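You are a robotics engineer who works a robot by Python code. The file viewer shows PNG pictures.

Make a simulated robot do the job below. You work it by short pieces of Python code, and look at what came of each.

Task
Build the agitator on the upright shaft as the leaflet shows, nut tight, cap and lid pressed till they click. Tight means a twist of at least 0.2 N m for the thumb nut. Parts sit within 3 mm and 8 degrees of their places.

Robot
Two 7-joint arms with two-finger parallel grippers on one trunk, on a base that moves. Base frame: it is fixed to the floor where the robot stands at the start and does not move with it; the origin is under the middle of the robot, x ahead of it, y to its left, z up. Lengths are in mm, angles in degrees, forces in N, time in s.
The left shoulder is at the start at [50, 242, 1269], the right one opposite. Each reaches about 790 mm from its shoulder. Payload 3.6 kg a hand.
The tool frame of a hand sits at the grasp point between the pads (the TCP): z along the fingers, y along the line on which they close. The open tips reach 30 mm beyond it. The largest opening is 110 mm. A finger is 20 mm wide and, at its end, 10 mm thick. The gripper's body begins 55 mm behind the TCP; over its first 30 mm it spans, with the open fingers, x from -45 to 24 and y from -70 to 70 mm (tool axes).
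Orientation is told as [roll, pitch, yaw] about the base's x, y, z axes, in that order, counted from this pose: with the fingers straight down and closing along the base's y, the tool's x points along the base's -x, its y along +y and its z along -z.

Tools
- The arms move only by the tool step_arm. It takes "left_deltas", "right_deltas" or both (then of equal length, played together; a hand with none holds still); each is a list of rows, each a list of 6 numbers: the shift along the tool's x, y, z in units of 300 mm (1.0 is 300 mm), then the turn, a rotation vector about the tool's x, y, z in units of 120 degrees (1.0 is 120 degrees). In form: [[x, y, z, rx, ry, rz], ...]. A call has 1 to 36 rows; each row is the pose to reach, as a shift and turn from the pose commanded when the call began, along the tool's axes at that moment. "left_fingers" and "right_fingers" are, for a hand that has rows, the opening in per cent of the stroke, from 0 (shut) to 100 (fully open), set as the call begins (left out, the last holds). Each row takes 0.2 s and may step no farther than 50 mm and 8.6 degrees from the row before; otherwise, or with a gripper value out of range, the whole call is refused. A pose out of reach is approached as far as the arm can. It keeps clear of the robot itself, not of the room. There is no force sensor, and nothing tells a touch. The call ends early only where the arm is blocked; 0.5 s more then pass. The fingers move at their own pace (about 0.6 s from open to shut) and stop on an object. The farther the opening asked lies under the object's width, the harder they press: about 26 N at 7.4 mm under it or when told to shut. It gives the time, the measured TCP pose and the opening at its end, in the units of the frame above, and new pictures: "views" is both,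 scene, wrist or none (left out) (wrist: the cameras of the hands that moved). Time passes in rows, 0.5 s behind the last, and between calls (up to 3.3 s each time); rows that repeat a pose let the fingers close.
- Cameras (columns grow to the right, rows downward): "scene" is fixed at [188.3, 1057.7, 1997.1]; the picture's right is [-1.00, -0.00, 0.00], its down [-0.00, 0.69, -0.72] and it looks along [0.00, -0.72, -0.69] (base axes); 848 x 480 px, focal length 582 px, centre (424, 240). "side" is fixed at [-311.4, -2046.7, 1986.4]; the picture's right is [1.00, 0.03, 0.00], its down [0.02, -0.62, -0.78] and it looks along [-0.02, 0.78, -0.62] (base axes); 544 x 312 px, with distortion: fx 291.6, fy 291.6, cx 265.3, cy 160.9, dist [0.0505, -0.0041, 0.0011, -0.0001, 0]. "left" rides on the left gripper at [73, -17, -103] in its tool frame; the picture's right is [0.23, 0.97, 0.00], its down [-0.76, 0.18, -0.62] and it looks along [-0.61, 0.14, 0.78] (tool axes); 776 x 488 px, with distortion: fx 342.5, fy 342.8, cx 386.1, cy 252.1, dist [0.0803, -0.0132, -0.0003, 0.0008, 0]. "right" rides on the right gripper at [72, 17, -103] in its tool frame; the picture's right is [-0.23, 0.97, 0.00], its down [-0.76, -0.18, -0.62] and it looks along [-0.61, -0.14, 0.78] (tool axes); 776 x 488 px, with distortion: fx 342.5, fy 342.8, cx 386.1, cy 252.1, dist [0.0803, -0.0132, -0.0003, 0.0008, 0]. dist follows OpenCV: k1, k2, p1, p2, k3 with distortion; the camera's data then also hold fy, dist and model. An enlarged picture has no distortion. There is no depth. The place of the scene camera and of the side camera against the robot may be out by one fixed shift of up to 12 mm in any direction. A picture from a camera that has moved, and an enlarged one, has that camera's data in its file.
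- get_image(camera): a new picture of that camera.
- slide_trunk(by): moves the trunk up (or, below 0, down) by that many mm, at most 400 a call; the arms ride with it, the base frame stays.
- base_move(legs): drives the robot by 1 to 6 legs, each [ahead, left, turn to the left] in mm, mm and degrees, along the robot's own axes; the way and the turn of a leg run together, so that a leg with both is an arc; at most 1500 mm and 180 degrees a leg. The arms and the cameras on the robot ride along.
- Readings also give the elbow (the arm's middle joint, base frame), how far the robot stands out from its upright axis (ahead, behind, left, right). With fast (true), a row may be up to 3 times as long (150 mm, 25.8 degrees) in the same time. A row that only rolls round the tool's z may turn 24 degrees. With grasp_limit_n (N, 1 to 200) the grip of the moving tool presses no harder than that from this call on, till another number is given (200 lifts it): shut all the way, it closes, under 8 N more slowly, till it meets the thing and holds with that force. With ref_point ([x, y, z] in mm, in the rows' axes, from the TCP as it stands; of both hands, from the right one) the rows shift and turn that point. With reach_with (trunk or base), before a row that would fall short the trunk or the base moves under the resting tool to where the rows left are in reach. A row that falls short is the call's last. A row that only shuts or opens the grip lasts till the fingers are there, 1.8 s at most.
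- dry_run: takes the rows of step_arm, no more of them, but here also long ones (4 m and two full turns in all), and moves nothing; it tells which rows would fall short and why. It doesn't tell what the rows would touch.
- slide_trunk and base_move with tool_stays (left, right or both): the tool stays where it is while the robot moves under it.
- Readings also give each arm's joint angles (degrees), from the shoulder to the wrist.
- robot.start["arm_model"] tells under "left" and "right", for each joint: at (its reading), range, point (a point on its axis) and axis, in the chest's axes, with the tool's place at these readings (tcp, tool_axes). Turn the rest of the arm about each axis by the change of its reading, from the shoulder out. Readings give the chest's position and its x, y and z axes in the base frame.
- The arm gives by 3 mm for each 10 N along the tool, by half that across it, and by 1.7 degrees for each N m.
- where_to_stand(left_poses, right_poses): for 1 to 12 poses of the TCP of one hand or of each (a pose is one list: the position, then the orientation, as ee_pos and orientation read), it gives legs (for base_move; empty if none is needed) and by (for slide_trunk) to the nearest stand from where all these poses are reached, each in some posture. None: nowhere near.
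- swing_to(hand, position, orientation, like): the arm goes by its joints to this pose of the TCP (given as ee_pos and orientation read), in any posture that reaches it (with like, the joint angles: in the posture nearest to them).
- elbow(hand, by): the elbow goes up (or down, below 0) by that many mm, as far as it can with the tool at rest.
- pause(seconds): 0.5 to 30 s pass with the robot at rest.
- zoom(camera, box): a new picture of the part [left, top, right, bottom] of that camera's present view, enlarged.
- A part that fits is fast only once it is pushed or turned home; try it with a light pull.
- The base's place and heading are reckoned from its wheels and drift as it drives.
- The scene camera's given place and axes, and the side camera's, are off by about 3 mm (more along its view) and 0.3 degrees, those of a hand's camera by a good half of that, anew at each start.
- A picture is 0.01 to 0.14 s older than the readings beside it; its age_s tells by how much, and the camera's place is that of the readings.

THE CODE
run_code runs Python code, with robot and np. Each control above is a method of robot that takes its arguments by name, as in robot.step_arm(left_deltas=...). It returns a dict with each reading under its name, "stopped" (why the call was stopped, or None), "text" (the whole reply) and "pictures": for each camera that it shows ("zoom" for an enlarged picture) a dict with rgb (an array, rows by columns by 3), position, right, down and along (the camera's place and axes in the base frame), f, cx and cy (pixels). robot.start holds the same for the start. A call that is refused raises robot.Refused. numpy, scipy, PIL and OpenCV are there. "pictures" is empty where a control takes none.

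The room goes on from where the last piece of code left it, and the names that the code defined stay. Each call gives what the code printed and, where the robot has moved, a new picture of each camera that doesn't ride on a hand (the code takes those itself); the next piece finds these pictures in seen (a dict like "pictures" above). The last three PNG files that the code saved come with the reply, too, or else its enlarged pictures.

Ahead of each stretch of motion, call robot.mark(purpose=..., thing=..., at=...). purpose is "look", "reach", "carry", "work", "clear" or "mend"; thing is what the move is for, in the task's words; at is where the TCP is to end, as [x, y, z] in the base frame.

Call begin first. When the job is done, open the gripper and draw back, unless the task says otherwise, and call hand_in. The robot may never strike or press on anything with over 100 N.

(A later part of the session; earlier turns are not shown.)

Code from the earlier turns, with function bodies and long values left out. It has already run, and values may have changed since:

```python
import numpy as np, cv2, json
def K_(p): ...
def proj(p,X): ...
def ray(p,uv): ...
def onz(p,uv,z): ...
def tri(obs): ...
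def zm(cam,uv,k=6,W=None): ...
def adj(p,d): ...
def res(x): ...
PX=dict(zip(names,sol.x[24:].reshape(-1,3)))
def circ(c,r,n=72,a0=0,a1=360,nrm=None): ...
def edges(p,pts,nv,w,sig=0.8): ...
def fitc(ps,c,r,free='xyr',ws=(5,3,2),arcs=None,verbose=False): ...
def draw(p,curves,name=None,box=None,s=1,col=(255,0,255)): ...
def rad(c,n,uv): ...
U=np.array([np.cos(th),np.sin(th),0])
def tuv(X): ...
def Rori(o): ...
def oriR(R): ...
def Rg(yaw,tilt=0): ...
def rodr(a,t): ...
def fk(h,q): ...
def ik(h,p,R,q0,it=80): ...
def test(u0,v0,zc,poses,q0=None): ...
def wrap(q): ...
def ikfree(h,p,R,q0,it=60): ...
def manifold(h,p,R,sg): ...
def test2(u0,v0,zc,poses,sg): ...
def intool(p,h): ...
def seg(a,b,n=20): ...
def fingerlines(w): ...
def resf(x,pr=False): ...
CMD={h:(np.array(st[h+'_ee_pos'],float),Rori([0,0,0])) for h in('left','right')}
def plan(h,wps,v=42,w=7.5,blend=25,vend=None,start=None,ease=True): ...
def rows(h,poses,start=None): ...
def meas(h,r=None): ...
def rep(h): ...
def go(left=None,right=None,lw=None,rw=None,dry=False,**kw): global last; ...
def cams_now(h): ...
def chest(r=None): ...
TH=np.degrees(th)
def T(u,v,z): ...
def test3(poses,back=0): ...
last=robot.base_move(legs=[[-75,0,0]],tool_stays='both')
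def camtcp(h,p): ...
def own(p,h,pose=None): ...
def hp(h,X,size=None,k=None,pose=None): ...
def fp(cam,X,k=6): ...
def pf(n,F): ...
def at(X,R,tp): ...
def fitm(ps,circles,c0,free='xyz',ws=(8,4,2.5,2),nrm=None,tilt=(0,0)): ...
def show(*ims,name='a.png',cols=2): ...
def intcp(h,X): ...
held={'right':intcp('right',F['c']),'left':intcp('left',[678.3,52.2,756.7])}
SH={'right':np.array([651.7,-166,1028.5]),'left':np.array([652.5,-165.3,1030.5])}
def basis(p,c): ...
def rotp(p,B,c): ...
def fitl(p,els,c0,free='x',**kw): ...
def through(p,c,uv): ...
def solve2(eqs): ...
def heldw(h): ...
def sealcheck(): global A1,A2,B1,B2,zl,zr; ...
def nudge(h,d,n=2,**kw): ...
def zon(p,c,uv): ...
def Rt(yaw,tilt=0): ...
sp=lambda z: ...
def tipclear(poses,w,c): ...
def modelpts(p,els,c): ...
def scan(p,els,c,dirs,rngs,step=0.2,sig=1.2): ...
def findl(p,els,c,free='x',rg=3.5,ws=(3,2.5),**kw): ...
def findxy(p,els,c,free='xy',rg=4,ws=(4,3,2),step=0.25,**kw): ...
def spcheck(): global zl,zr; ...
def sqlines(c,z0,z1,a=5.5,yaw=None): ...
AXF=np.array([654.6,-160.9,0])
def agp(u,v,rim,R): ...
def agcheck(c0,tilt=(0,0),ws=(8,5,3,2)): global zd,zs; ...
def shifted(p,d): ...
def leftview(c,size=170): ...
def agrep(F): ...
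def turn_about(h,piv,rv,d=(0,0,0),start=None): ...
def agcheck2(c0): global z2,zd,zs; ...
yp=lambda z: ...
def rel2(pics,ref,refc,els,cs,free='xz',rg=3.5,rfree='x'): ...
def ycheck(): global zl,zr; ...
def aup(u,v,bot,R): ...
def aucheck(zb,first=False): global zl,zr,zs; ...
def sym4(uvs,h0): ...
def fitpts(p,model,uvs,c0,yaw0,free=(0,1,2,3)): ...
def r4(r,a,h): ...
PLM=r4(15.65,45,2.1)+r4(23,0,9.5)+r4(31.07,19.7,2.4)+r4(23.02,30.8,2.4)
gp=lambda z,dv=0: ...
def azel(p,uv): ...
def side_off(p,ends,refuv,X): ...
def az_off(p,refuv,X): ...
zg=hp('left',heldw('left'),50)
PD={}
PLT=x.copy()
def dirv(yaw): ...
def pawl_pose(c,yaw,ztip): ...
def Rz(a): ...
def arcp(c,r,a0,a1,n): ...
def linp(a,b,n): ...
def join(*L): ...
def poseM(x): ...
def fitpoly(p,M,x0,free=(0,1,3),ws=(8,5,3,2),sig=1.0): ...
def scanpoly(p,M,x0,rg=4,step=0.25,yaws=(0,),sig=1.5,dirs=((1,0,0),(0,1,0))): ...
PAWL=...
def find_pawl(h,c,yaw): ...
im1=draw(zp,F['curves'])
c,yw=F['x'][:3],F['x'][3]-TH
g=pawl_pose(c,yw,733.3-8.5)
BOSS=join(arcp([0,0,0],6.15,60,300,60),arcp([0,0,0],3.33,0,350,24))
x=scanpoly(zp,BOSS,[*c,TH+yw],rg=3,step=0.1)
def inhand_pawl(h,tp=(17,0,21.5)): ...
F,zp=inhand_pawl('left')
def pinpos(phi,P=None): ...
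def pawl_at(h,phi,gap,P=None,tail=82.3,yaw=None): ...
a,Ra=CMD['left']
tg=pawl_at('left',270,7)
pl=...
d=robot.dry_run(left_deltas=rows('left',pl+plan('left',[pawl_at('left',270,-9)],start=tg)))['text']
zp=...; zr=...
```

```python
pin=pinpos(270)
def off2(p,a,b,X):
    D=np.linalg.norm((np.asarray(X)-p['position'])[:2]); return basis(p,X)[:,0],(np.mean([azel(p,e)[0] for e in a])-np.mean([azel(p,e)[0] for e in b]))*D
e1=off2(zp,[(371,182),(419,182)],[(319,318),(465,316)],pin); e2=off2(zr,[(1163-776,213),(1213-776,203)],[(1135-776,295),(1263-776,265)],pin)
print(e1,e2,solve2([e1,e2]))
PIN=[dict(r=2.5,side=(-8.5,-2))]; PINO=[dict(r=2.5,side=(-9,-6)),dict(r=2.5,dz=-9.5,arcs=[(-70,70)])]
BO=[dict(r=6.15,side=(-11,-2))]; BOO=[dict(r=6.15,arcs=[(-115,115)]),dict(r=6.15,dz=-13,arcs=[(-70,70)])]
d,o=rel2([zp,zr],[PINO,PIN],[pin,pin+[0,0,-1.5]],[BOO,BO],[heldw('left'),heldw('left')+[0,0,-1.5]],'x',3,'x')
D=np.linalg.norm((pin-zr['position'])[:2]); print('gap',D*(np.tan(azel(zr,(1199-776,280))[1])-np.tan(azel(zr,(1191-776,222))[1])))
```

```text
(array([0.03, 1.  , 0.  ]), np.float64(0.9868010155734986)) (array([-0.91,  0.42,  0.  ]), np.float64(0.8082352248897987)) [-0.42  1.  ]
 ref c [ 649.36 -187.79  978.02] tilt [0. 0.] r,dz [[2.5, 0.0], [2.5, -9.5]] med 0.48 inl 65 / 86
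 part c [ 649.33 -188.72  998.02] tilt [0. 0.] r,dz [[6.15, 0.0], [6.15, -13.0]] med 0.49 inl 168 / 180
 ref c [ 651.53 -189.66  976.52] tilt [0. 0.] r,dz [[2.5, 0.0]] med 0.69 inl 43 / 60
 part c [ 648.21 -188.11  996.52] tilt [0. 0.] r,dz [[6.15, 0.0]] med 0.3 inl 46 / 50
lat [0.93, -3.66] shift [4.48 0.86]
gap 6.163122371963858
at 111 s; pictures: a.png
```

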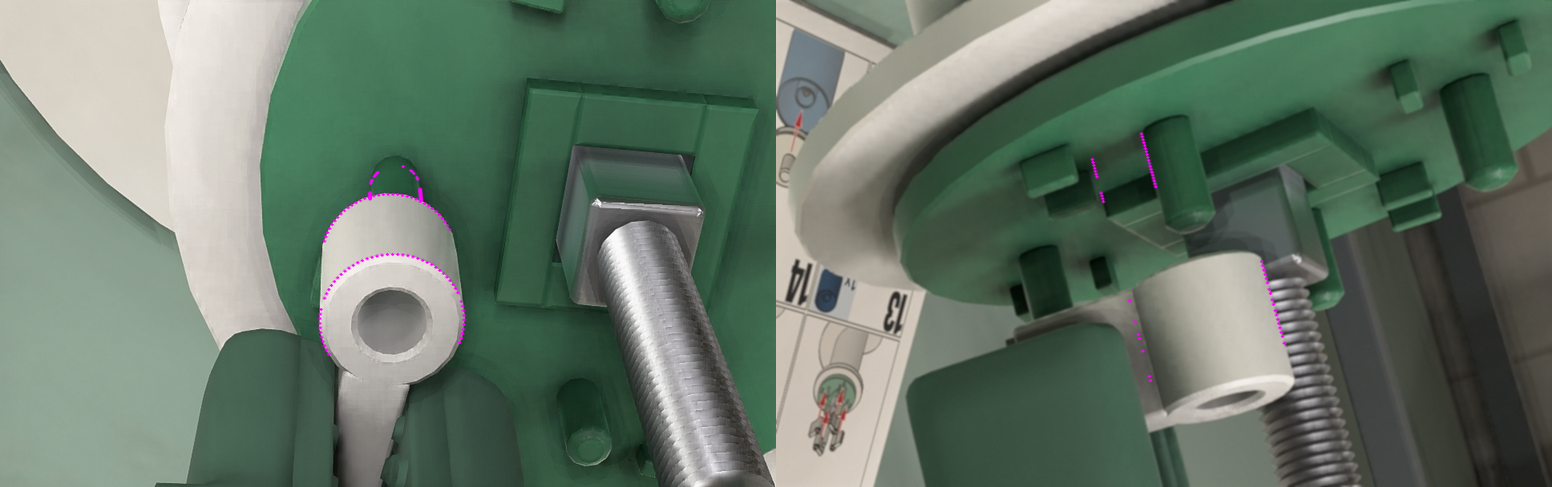

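```python
nudge('left',[-0.6,0.97,-4.2])
zp=hp('left',pin+[0,0,3],26); zr=hp('right',pin+[0,0,2],30)
Ar=findl(zr,PIN,pin+[-2,1,-1.5],rg=1.5); pf('pin R',Ar); pinR=Ar['c']
Br=findl(zr,[dict(r=6.15,side=(-11,-2),only=(-1,)),dict(r=6.15,arcs=[(-60,100)],dz=-0.4)],heldw('left')+[-1,0.5,-1.5],'xz',rg=2); pf('boss R',Br)
Al=findl(zp,[dict(r=2.5,dz=-9.5,arcs=[(-80,80)])],pin,'xz',rg=1.5); Bl=findl(zp,BOO,heldw('left'),rg=1)
e1=(Al['B'][:,0],(Al['c']-Bl['c'])@Al['B'][:,0]); e2=(Ar['B'][:,0],(Ar['c']-Br['c'])@Ar['B'][:,0]); dxy=solve2([e1,e2]); print(e1[1],e2[1],dxy)
show(draw(zp,Al['curves']+Bl['curves']),draw(zr,Ar['curves']+Br['curves']))
```

```text
left t 111.8 pos [ 662.7 -195.4 1015.3] meas-cmd [-2.  -2.3 -0. ] rot [0.03 0.09 0.08] w 5.1 q [131, 4, -113, 87, 147, -88, 91] elb [605.0, 80.0, 1273.0]
pin R c [ 647.07 -187.51  976.52] tilt [0. 0.] r,dz [[2.5, 0.0]] med 0.47 inl 32 / 43
boss R c [ 647.84 -187.21  992.25] tilt [0. 0.] r,dz [[6.15, 0.0], [6.15, -0.4]] med 0.22 inl 100 / 102
-0.1208954351509129 0.5838035471484183 [-0.69 -0.1 ]
at 112 s; pictures: scene, side, a.png
```

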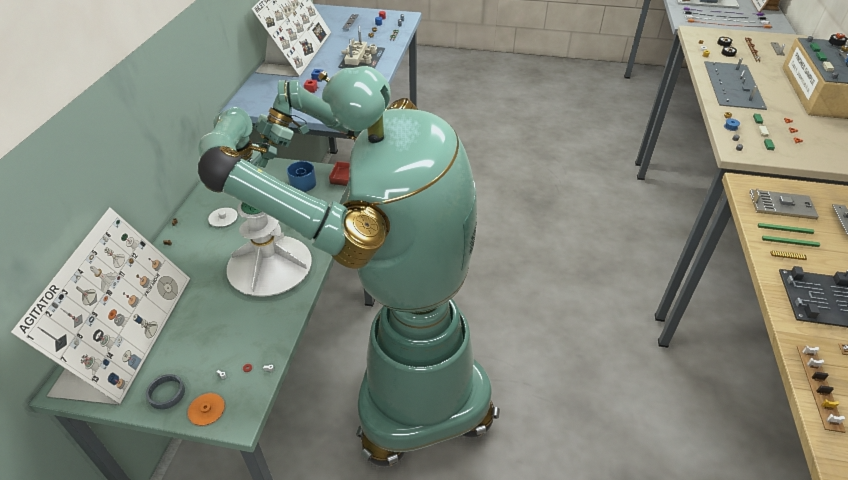

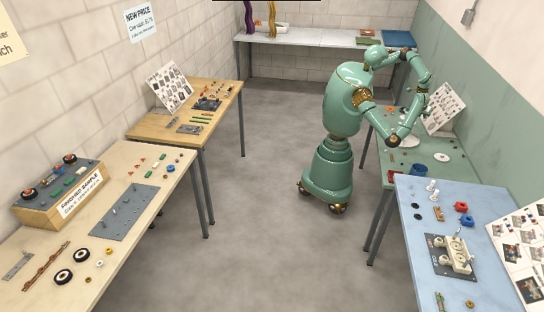

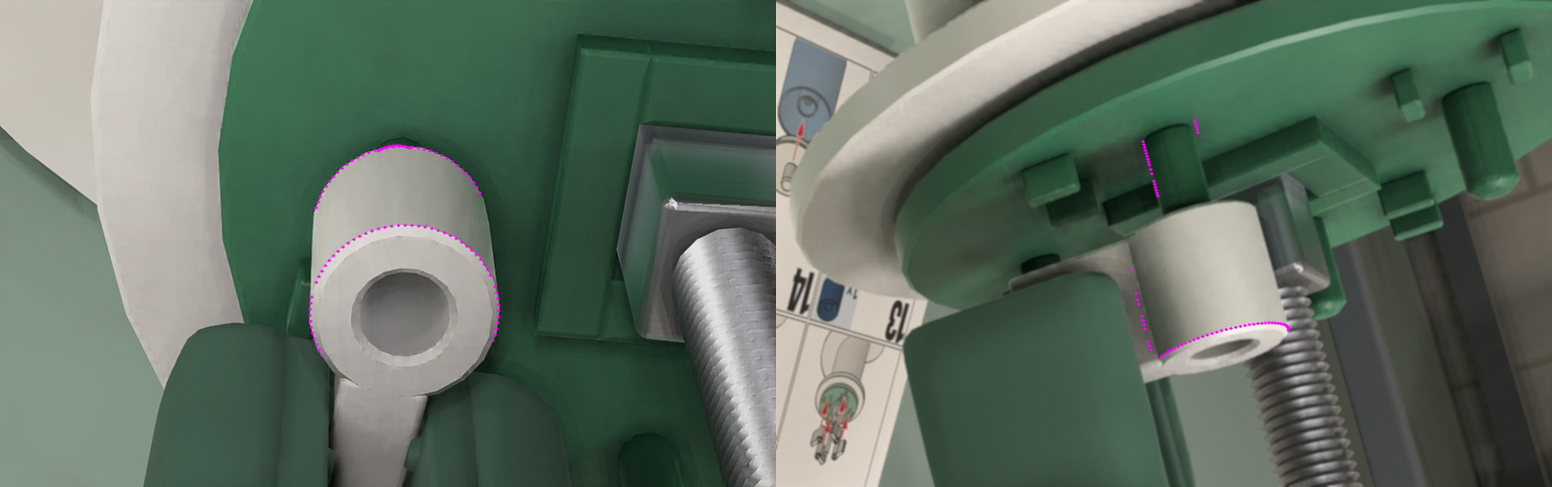

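```python
p0,Rp=CMD['left']; p0=p0+[-0.15,0,0]
go(left=[(p0-[0,0,z],Rp) for z in (1.5,3.5,6,8.5,10.3,11.3)])
zp=hp('left',pin-[0,0,2],26); zr=hp('right',pin+[0,0,-2],30)
show(zp['rgb'],zr['rgb'])
```

```text
left t 113.3 pos [ 662.5 -194.9 1004.3] meas-cmd [-2.1 -1.8  0.3] rot [ 0.09 -0.03  0.08] w 5.1 q [130, 4, -113, 88, 146, -86, 91] elb [607.0, 78.0, 1267.0]
at 113 s; pictures: scene, side, a.png
```

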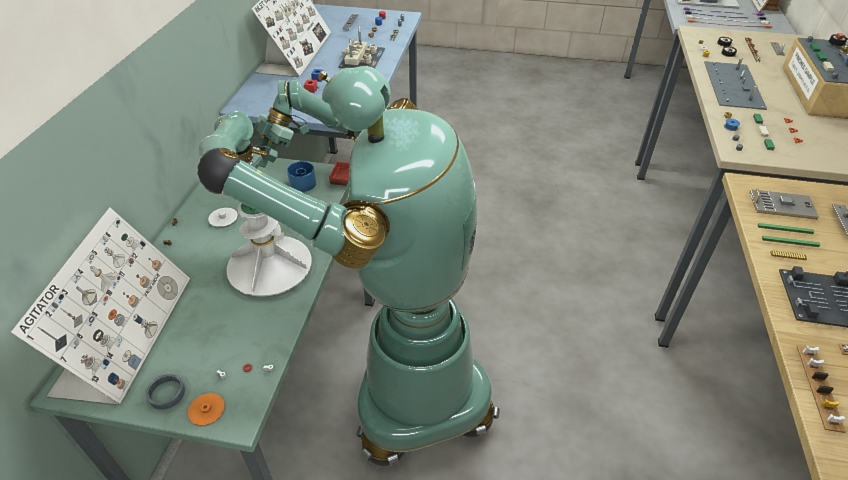

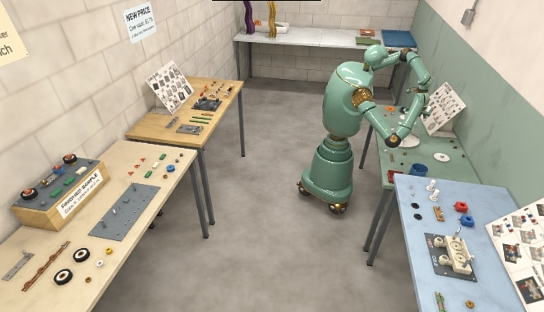

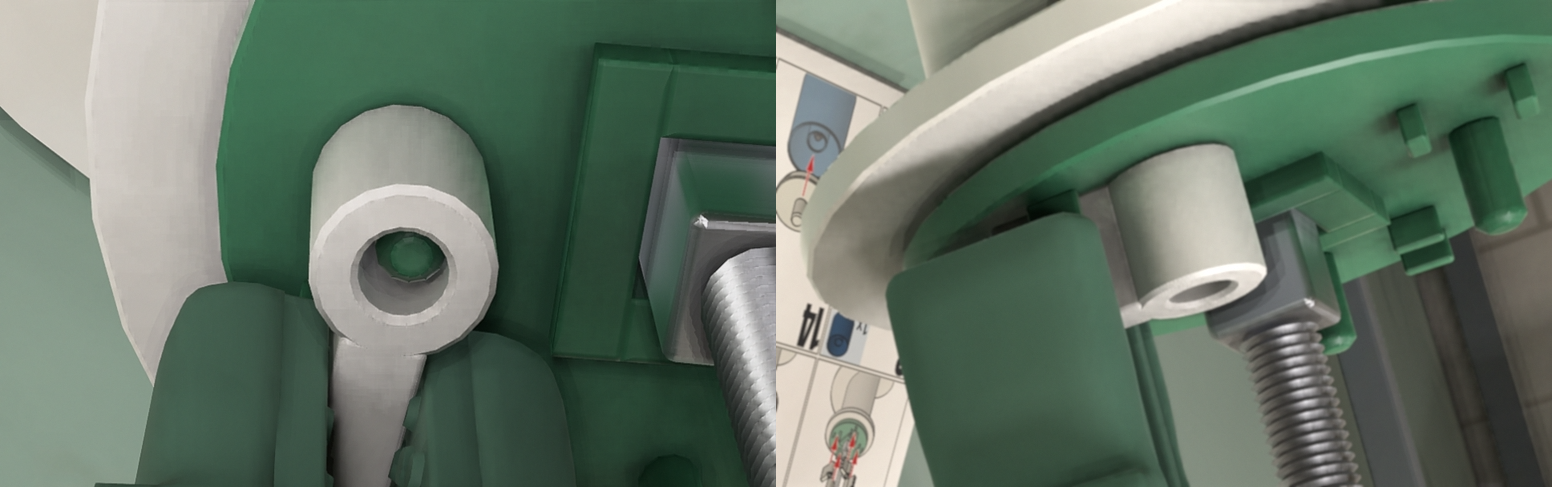

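```python
PW={n:np.array([*(PX[n][:2]+[0.8,-5.0]),733.3]) for n in('p3','p4')}
def leave_to(hov,via_yaw=None):
    a,Ra=CMD['left']; top=a*[1,1,0]+[0,0,1078]; y0=np.degrees(np.arctan2(-Ra[1,0],-Ra[0,0]))-TH; y1=np.degrees(np.arctan2(-hov[1][1,0],-hov[1][0,0]))-TH
    if y0>90: y0-=360
    mid=lambda t: Rt(y0+(y1-y0)*t); hv=tuv(hov[0])
    return [(a,Ra)]+plan('left',[(top,Ra),(T(5,75,1078),mid(0.15)),(T(hv[0]*0.7,hv[1]*0.75,930),mid(0.7)),(hov[0]+[0,0,35],hov[1]),hov],blend=12,vend=6)
hov=pawl_pose(PW['p3'],PD['p3'],720.3+30); pl=leave_to(hov)
print(tipclear(pl,12,SH['left']),[round(p[2]-30) for p,R in pl])
d=robot.dry_run(left_deltas=rows('left',pl))['text']; print(d,len(pl))
if 'every row' in d:
    robot.mark(purpose='reach',thing='second white pawl',at=hov[0].tolist())
    go(left=pl,lw=12)
    F,zp=find_pawl('left',PW['p3'],PD['p3']); zr=hp('right',PLT[:3],50); zs=fp('scene',AXF+[0,0,975])
    show(draw(zp,F['curves']),zr['rgb'],cv2.resize(zs['rgb'][140:340,290:560],None,fx=2.4,fy=2.4,interpolation=cv2.INTER_CUBIC))
```

```text
[10, 10, 10, 5, 15, 53, 86, 118, 150, 182, 214, 246, 275, 300, 326, 349, 360, 360, 360, 360] [974, 990, 1022, 1048, 1048, 1048, 1030, 1007, 984, 961, 938, 915, 889, 859, 828, 799, 779, 765, 756, 750]
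every row is in reach 20
left t 118.0 pos [711.8 208.8 781.8] meas-cmd [-2.  -1.3  1.5] rot [ 0.36  0.02 -0.07] w 12.2 q [103, 67, -121, 104, 102, -72, 40] elb [534.0, 385.0, 1114.0]
pawl [698.52 218.7  733.3 ] yaw -21.2 0.37 114 / 132
at 118 s; pictures: scene, side, a.png
```

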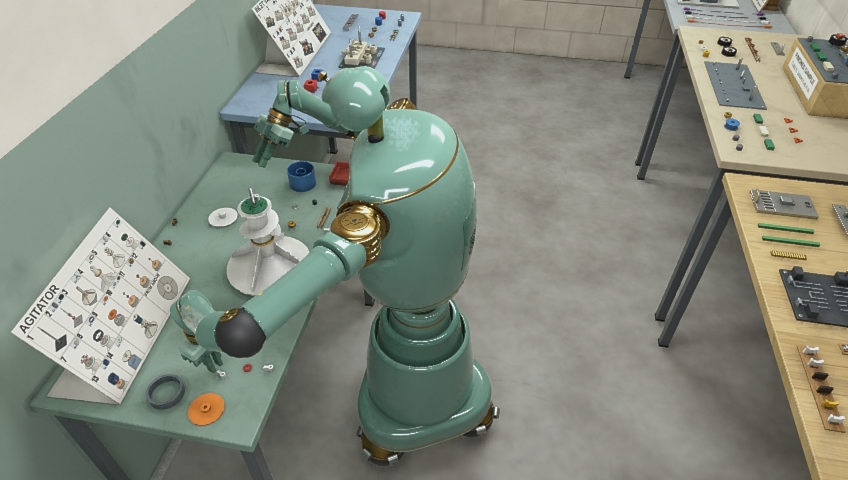

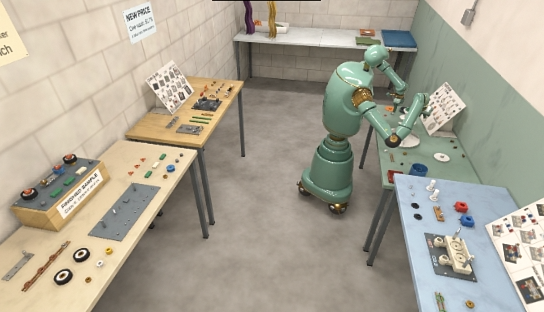

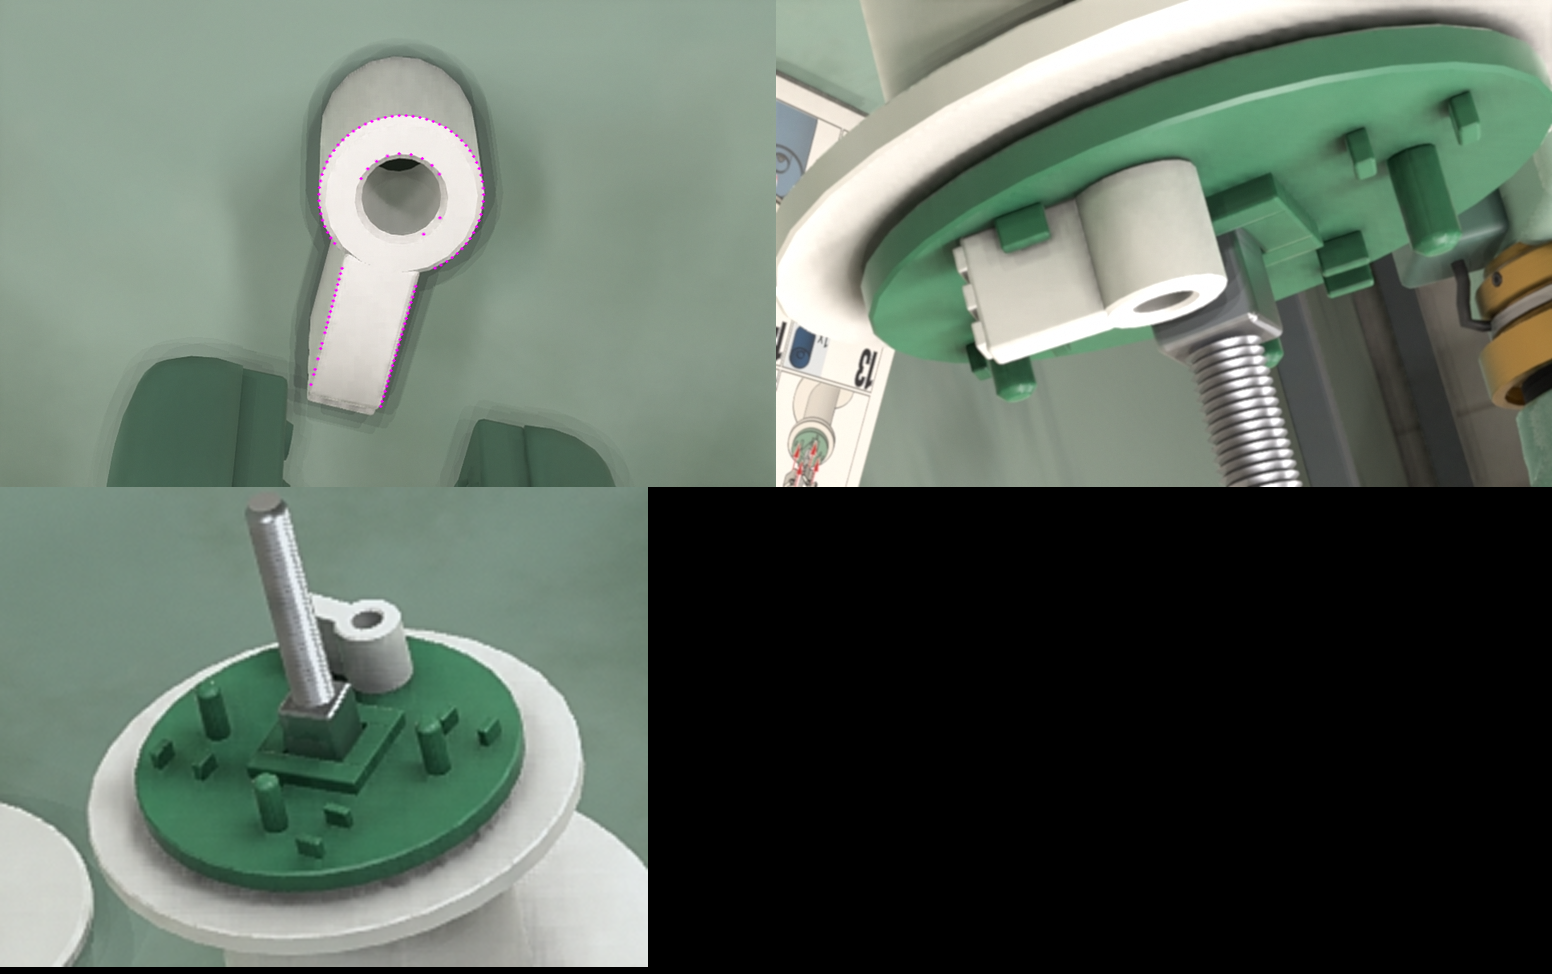

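```python
Fg=fitm(zg,[dict(r=36,dz=0,arcs=[(70,160),(200,290)],fr=1),dict(r=36,dz=-3.5,arcs=[(45,65),(-65,-45)],fz=1)],PLT[:3],'',ws=(8,5,3)); pf('rim calib',Fg); RP=Fg['rz'][0,0]
def grab_pawl(h,F,name,zt=733.3):
    c,yw=F['x'][:3],F['x'][3]-TH; g=pawl_pose(c,yw,zt-8.5)
    robot.mark(purpose='reach',thing=name,at=g[0].tolist())
    go(**{h:plan(h,[g],v=12,vend=3),h[0]+'w':16})
    z=hp(h,c-[0,0,3],24); x=scanpoly(z,BOSS,[*c,TH+yw],rg=3,step=0.1); G=fitpoly(z,BOSS,x,free=(0,1),ws=(5,3,2)); t=intcp(h,G['x'][:3]); print('before closing',t)
    if abs(t[1])<2 and 15.8<t[0]<19:
        go(**{h:[g],h[0]+'w':0},grasp_limit_n=15)
        G,z=inhand_pawl(h,(t[0],0,t[2])); held[h]=intcp(h,G['c']); return True,G,z
    return False,G,z
ok,G,zp=grab_pawl('left',F,'second white pawl'); im1=draw(zp,G['curves'])
def carry_pawl(phi,yawT,name):
    a,Ra=CMD['left']; tg=pawl_at('left',phi,7); y0=np.degrees(np.arctan2(-Ra[1,0],-Ra[0,0]))-TH; mid=lambda t: Rt(y0+(yawT-y0)*t); av=tuv(a); tv=tuv(tg[0])
    pl=plan('left',[(a+[0,0,60],mid(0.05)),(T(av[0]*0.5,av[1]*0.72,930),mid(0.5)),(T(tv[0],tv[1]+95,1078),mid(0.9)),(tg[0]*[1,1,0]+[0,0,1078],tg[1]),tg],blend=14,vend=4,w=8.3)
    print(tipclear(pl,6,SH['left']),[round(p[2]-34.5) for p,R in pl])
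    d=robot.dry_run(left_deltas=rows('left',pl+plan('left',[pawl_at('left',phi,-9)],start=tg)))['text']; print(d,len(pl))
    if 'every row' in d:
        robot.mark(purpose='carry',thing=name,at=tg[0].tolist()); go(left=pl); return True
if ok and last['left_gripper_width']<6.5 and carry_pawl(180,-98,'second white pawl to its pin'):
    pin=pinpos(180); zp=hp('left',pin+[0,0,3],40); zw=hp('left',PLT[:3],78); zr=hp('right',pin+[0,0,3],40)
    show(zp['rgb'],zr['rgb'],zw['rgb'],im1)
else: show(im1)
```

```text
rim calib c [ 653.6  -166.03  968.52] tilt [0. 0.] r,dz [[35.68, 0.0], [36.0, -7.63]] med 1.14 inl 29 / 73
left t 119.3 pos [710.9 207.4 754.6] meas-cmd [-2.3 -2.2 -0.2] rot [0.21 0.34 0.06] w 16.1 q [99, 65, -121, 102, 99, -68, 38] elb [538.0, 378.0, 1102.0]
before closing [16.97  0.97 21.5 ]
left t 120.8 pos [710.1 209.2 755.7] meas-cmd [-3.1 -0.4  0.9] rot [0.28 0.06 0.06] w 5.0 q [99, 65, -121, 102, 99, -68, 38] elb [538.0, 378.0, 1102.0]
held c [698.95 218.27 733.3 ] tilt [0. 0.] r,dz [[6.15, 0.0], [3.0, -0.35], [6.15, -12.97], [6.15, 0.0]] med 0.4 inl 329 / 368
in tool [16.7  -0.13 21.5 ]
[362, 362, 344, 320, 297, 274, 247, 216, 186, 156, 127, 95, 60, 21, 9, 12, 12, 12, 12, 12] [736, 768, 800, 826, 853, 879, 905, 929, 953, 977, 1001, 1025, 1043, 1044, 1043, 1020, 1005, 995, 989, 985]
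every row is in reach 20
left t 125.1 pos [ 623.9 -179.  1017.4] meas-cmd [-2.  -1.3 -2.1] rot [ 0.09 -0.03  0.08] w 5.0 q [123, 10, -100, 98, 140, -98, 17] elb [624.0, 109.0, 1240.0]
at 125 s; pictures: scene, side, a.png
```

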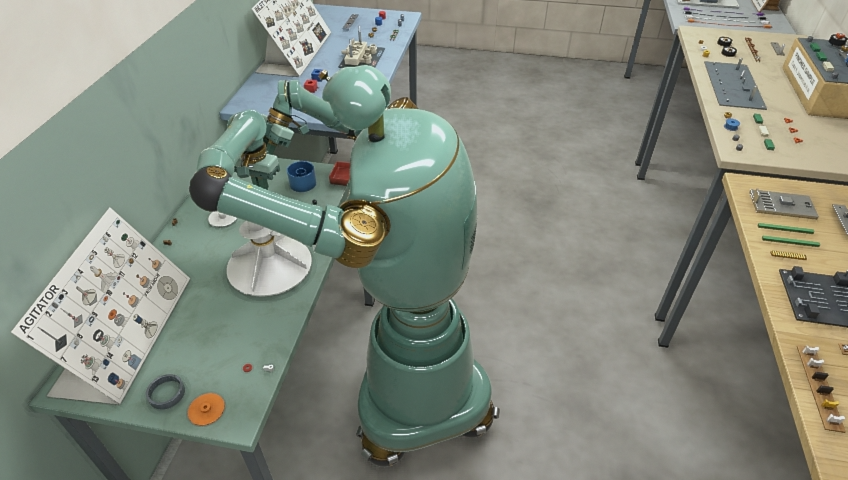

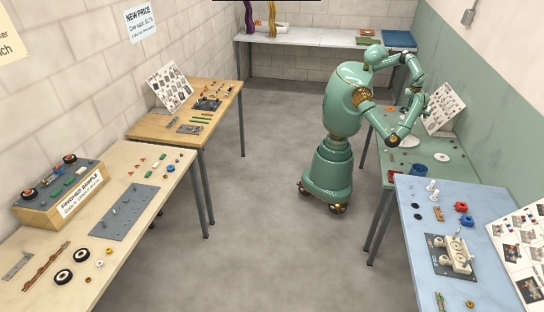

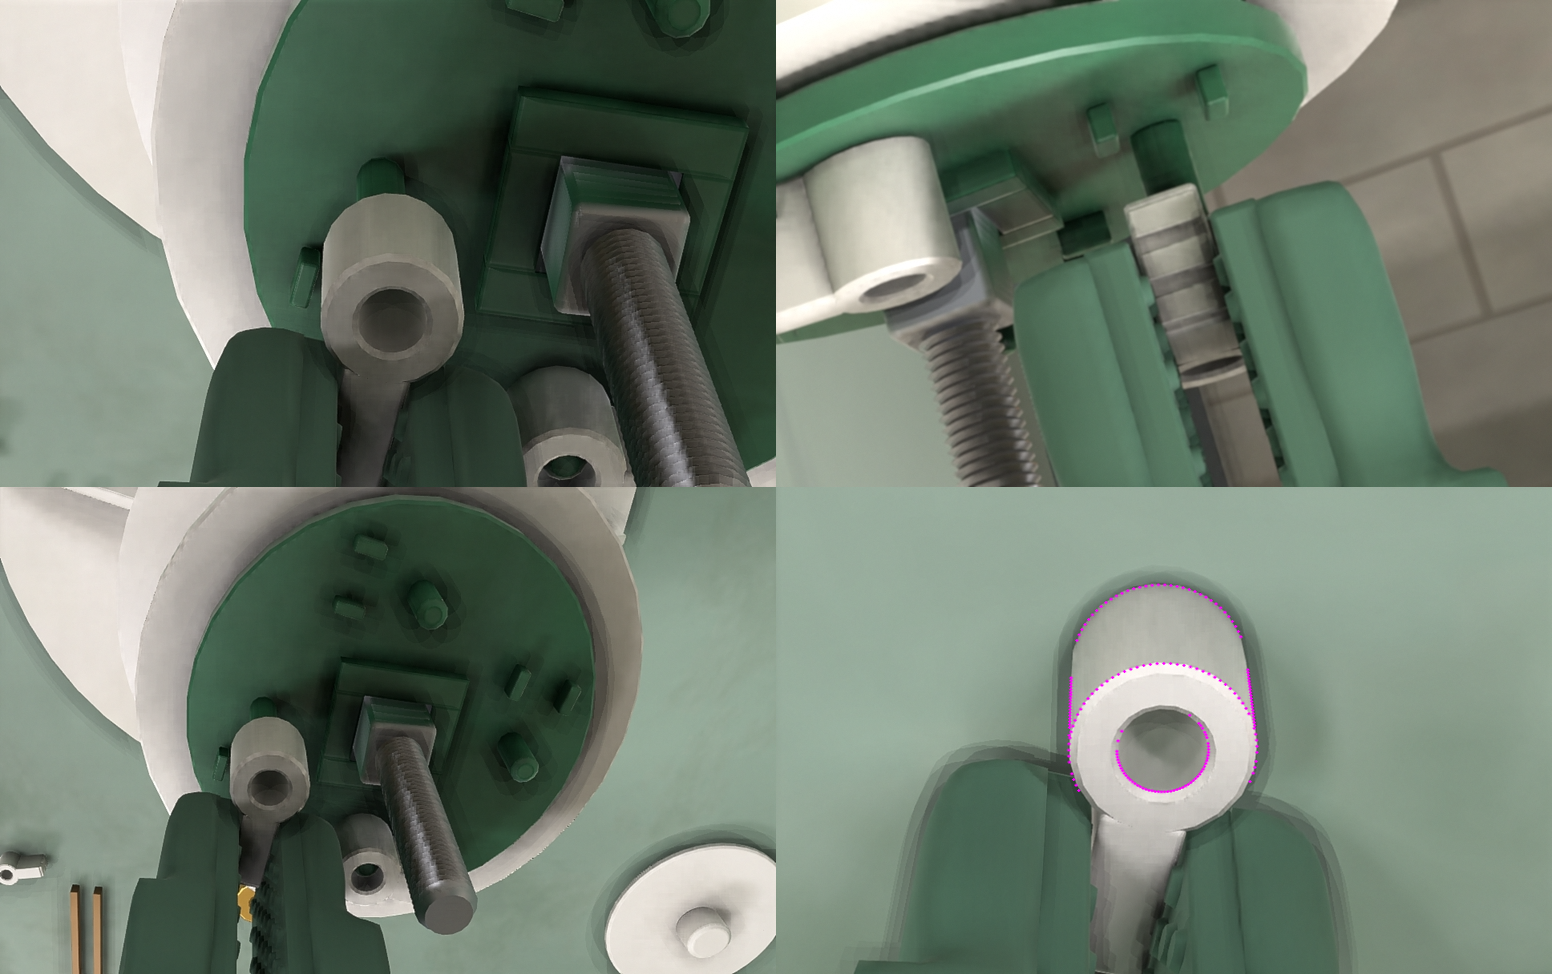

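```python
def zat(p,uv,X):
    D=np.linalg.norm((np.asarray(X)-p['position'])[:2]); return p['position'][2]+D*np.tan(azel(p,uv)[1])
vd=basis(zr,pin)[:,1]; hd=dirv(-98); hw=heldw('left')
zb=zat(zr,(1156-776,121),pin-vd*2.3); zt=zat(zr,(1160-776,193),pin+hd*17.3); print('plate z',zb,'pawl bottom',zt,'gap',zt-zb-9.5)
gap=zt-zb-9.5; zpl=hw[2]-13-gap-9.5
b=onz(zp,(381,158),zpl); pc=b+basis(zp,b)[:,1]*2.35
print('pin from base',pc,'pawl',hw,(pc-hw)[:2])
uvs=[(433,616-487),(525,767-487),(371,549-487),(349,609-487),(519,685-487),(568,699-487),(342,663-487),(468,680-487)]
x,e=fitpts(zw,PLM,uvs,PLT[:3],PLT[3]); print('free z',x,e,pinpos(180,x)-hw)
x,e=fitpts(zw,PLM,uvs,[*PLT[:2],zpl],PLT[3],free=(0,1,3)); print('z from gap',x,e,pinpos(180,x)-hw)
print('side',off2(zr,[(1131-776,140),(1180-776,125)],[(1125-776,208),(1195-776,186)],pin))
```

```text
plate z 968.6480147422886 pawl bottom 980.9284197437534 gap 2.7804050014647146
pin from base [ 630.74 -159.29  972.74] pawl [ 631.   -161.77  998.02] [-0.26  2.48]
free z [ 653.03 -166.87  967.5   -13.38] 3.0268980054910344 [ -0.34   0.23 -21.02]
z from gap [ 652.05 -165.1   972.74  -13.44] 4.894321885889212 [ -1.32   2.01 -15.78]
side (array([-0.95,  0.32,  0.  ]), np.float64(1.246682529090037))
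at 125 s; pictures: none, as the robot has not moved
```

```python
def edge_yaw(p,a,b,z): d=onz(p,b,z)-onz(p,a,z); return (np.degrees(np.arctan2(d[1],d[0]))-TH+45)%90-45
print('plate edges',edge_yaw(zp,(520,95),(747,122),972),edge_yaw(zp,(521,92),(478,313),972),'steel',edge_yaw(zp,(579,203),(690,211),984))
print('hand yaw',np.degrees(np.arctan2(-CMD['left'][1][1,0],-CMD['left'][1][0,0]))-TH)
G,z_=inhand_pawl('left',held['left'])
Gd=fitm(z_,[dict(r=6.15,arcs=[(-115,115)]),dict(r=6.15,dz=-13,arcs=[(-70,70)]),dict(r=6.15,side=(-11,-2))],G['c'],'xyz',ws=(4,3,2)); pf('free depth',Gd); print(intcp('left',Gd['c']))
```

```text
plate edges -1.5025444488657484 -2.2808035983840114 steel 0.9246801259668729
hand yaw -97.83280492919204
held c [ 631.02 -161.78  998.02] tilt [0. 0.] r,dz [[6.15, 0.0], [3.0, -0.35], [6.15, -13.05], [6.15, 0.0]] med 0.35 inl 310 / 363
in tool [16.7  -0.11 21.5 ]
free depth c [ 631.01 -161.98  997.45] tilt [0. 0.] r,dz [[6.15, 0.0], [6.15, -13.0], [6.15, 0.0]] med 0.25 inl 242 / 251
[16.51 -0.05 22.07]
at 125 s; pictures: 342_zoom.png
```

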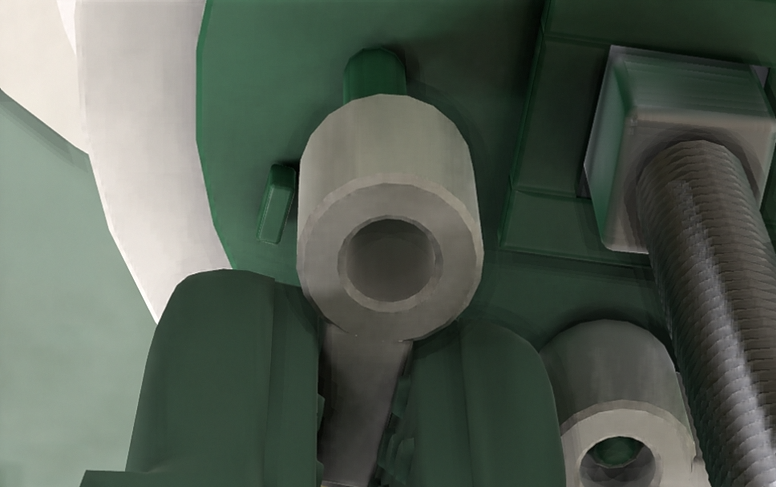

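```python
t=turn_about('left',heldw('left'),[0,0,-2.1],[-0.4,2.4,-0.3]); go(left=plan('left',[t],v=1.5,w=1.2,ease=False))
zp=hp('left',heldw('left')-[0,0,3],24); zr=hp('right',pin+[0,0,3],30)
show(zp['rgb'],zr['rgb'])
```

```text
left t 125.9 pos [ 622.9 -175.2 1017.1] meas-cmd [-2.  -0.1 -2.1] rot [-0.04 -0.09 -0.02] w 5.0 q [123, 10, -100, 99, 140, -98, 16] elb [625.0, 112.0, 1241.0]
at 126 s; pictures: scene, side, a.png
```

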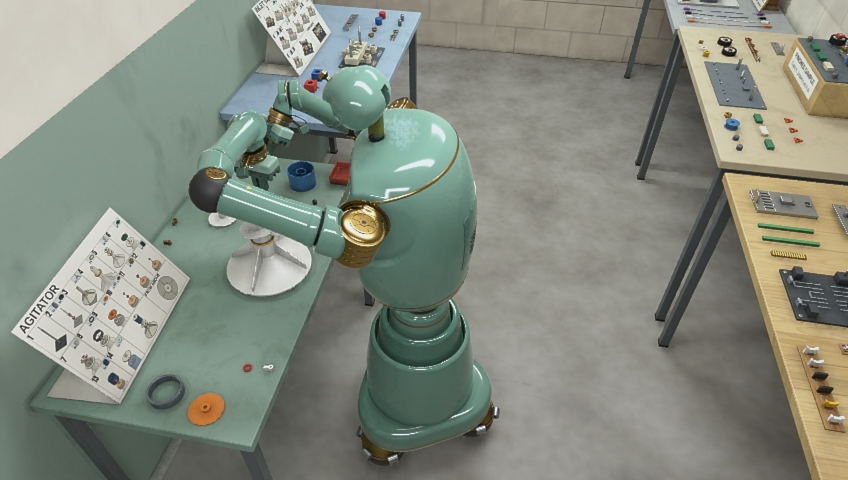

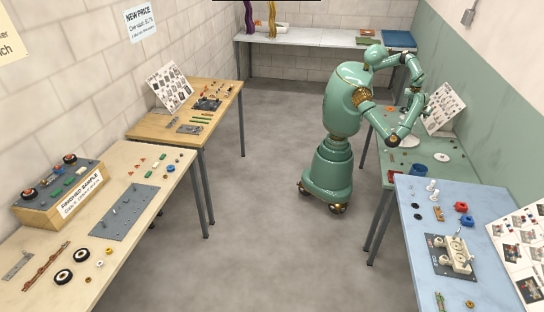

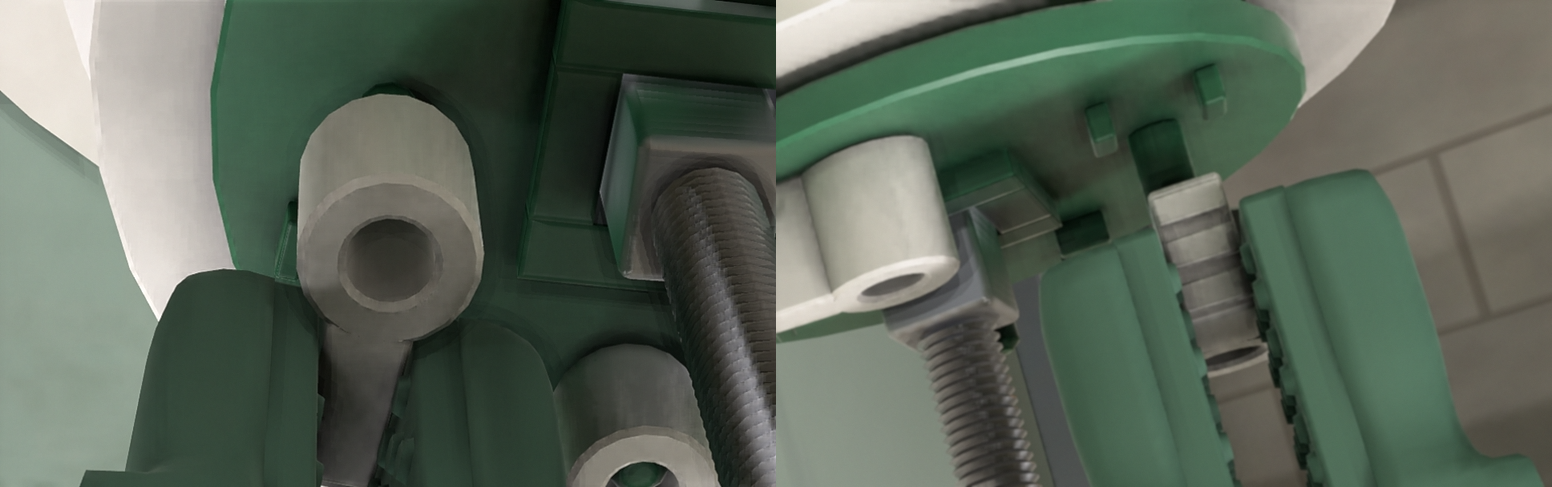

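```python
p0,Rp=CMD['left']
go(left=[(p0-[0,0,z],Rp) for z in (1.5,3.5,6,8.5,10.5,11.7)])
zp=hp('left',heldw('left')-[0,0,3],24); zr=hp('right',pin+[0,0,-2],30)
show(zp['rgb'],zr['rgb'])
```

```text
left t 127.3 pos [ 624.7 -176.8 1008.4] meas-cmd [-0.2 -1.7  0.9] rot [ 0.02 -0.22  0.08] w 5.0 q [122, 10, -100, 99, 139, -98, 16] elb [628.0, 110.0, 1232.0]
at 127 s; pictures: scene, side, a.png
```

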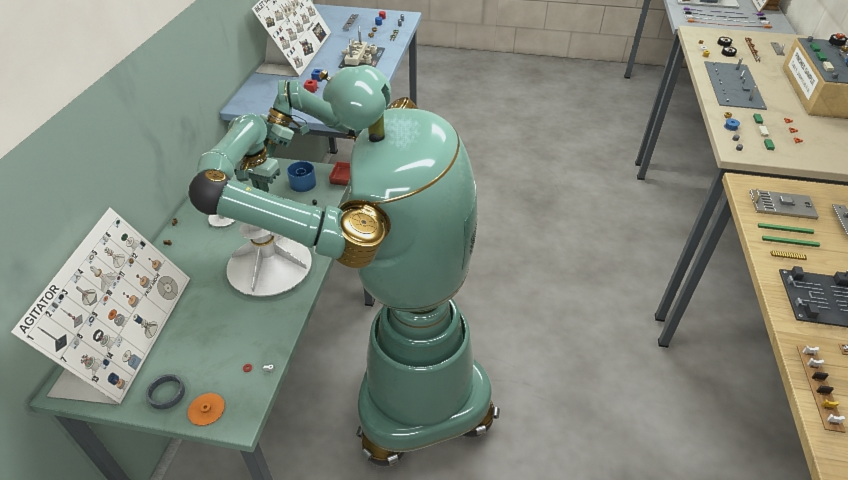

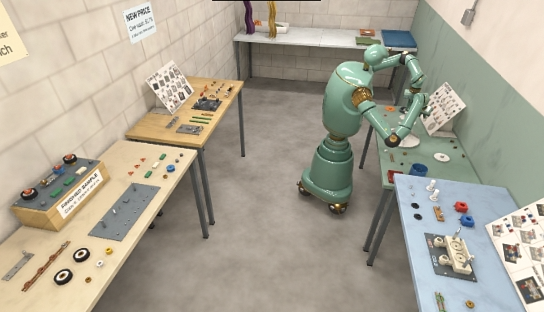

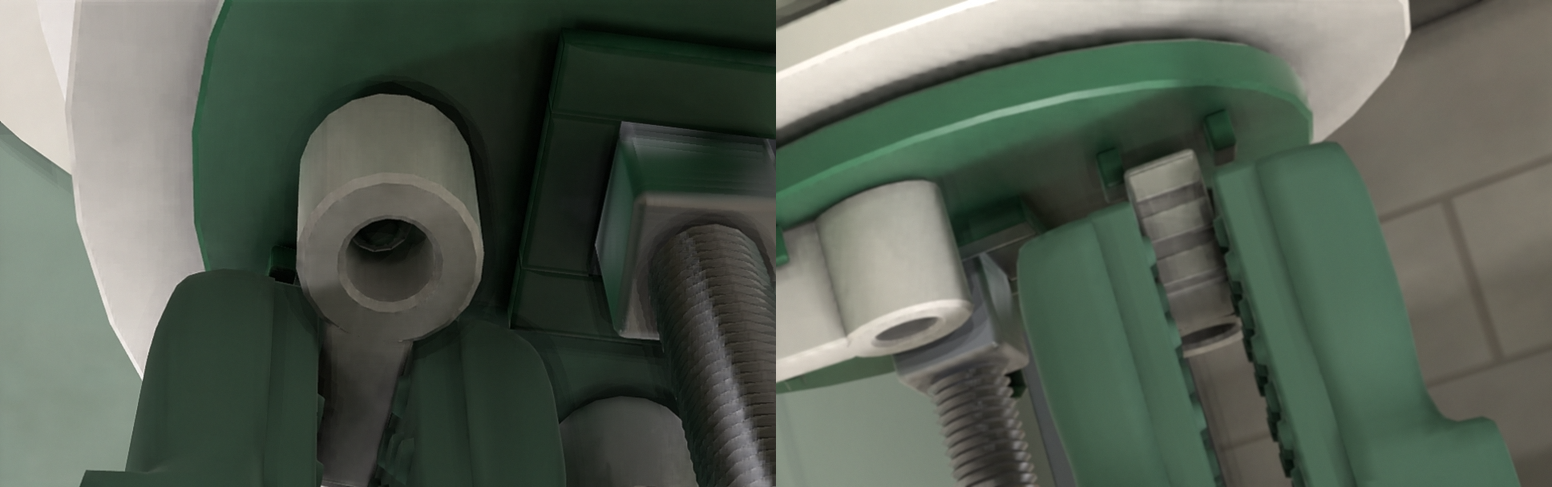

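```python
zr=hp('right',pin+hd*12+[0,0,-6],20); zs=fp('scene',AXF+[0,0,975]); zd=fp('side',AXF+[0,0,975])
show(cv2.resize(zr['rgb'][60:400,200:620],None,fx=2.5,fy=2.5,interpolation=cv2.INTER_CUBIC),zs['rgb'])
```

```text
at 127 s; pictures: none, as the robot has not moved
```

View /workdir/runs/start0/a.png

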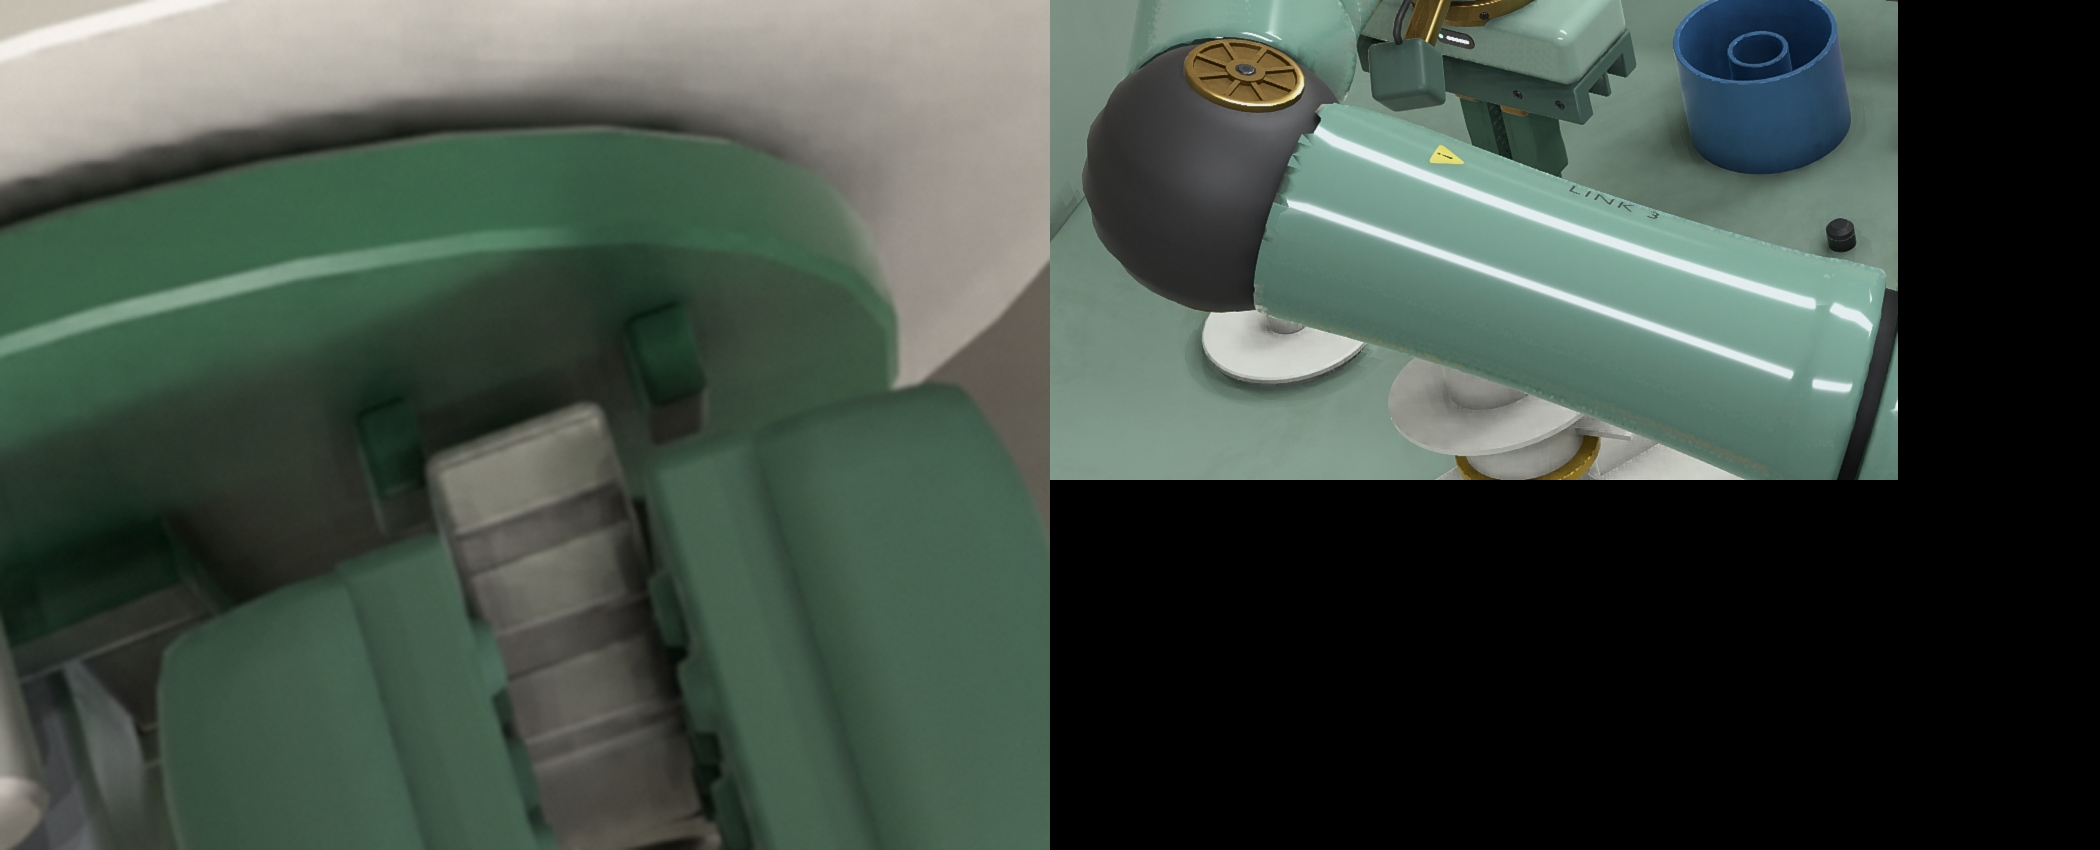

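```python
robot.mark(purpose='mend',thing='second white pawl (tail caught on its stop)',at=CMD['left'][0].tolist())
t=turn_about('left',heldw('left'),[0,0,-1.2],-U*1.0)
go(left=[(t[0]+[0,0,2],t[1]),(t[0]+[0,0,1],t[1]),t])
zp=hp('left',heldw('left')-[0,0,3],24); zr=hp('right',pin+hd*12+[0,0,-6],20)
show(zp['rgb'],cv2.resize(zr['rgb'][60:400,200:620],None,fx=1.4,fy=1.4,interpolation=cv2.INTER_CUBIC))
```

```text
left t 128.1 pos [ 622.7 -175.5 1007.3] meas-cmd [-0.9 -0.7 -0.2] rot [-0.02  0.22 -0.02] w 5.0 q [122, 11, -100, 99, 139, -98, 15] elb [625.0, 112.0, 1233.0]
at 128 s; pictures: scene, side, a.png
```

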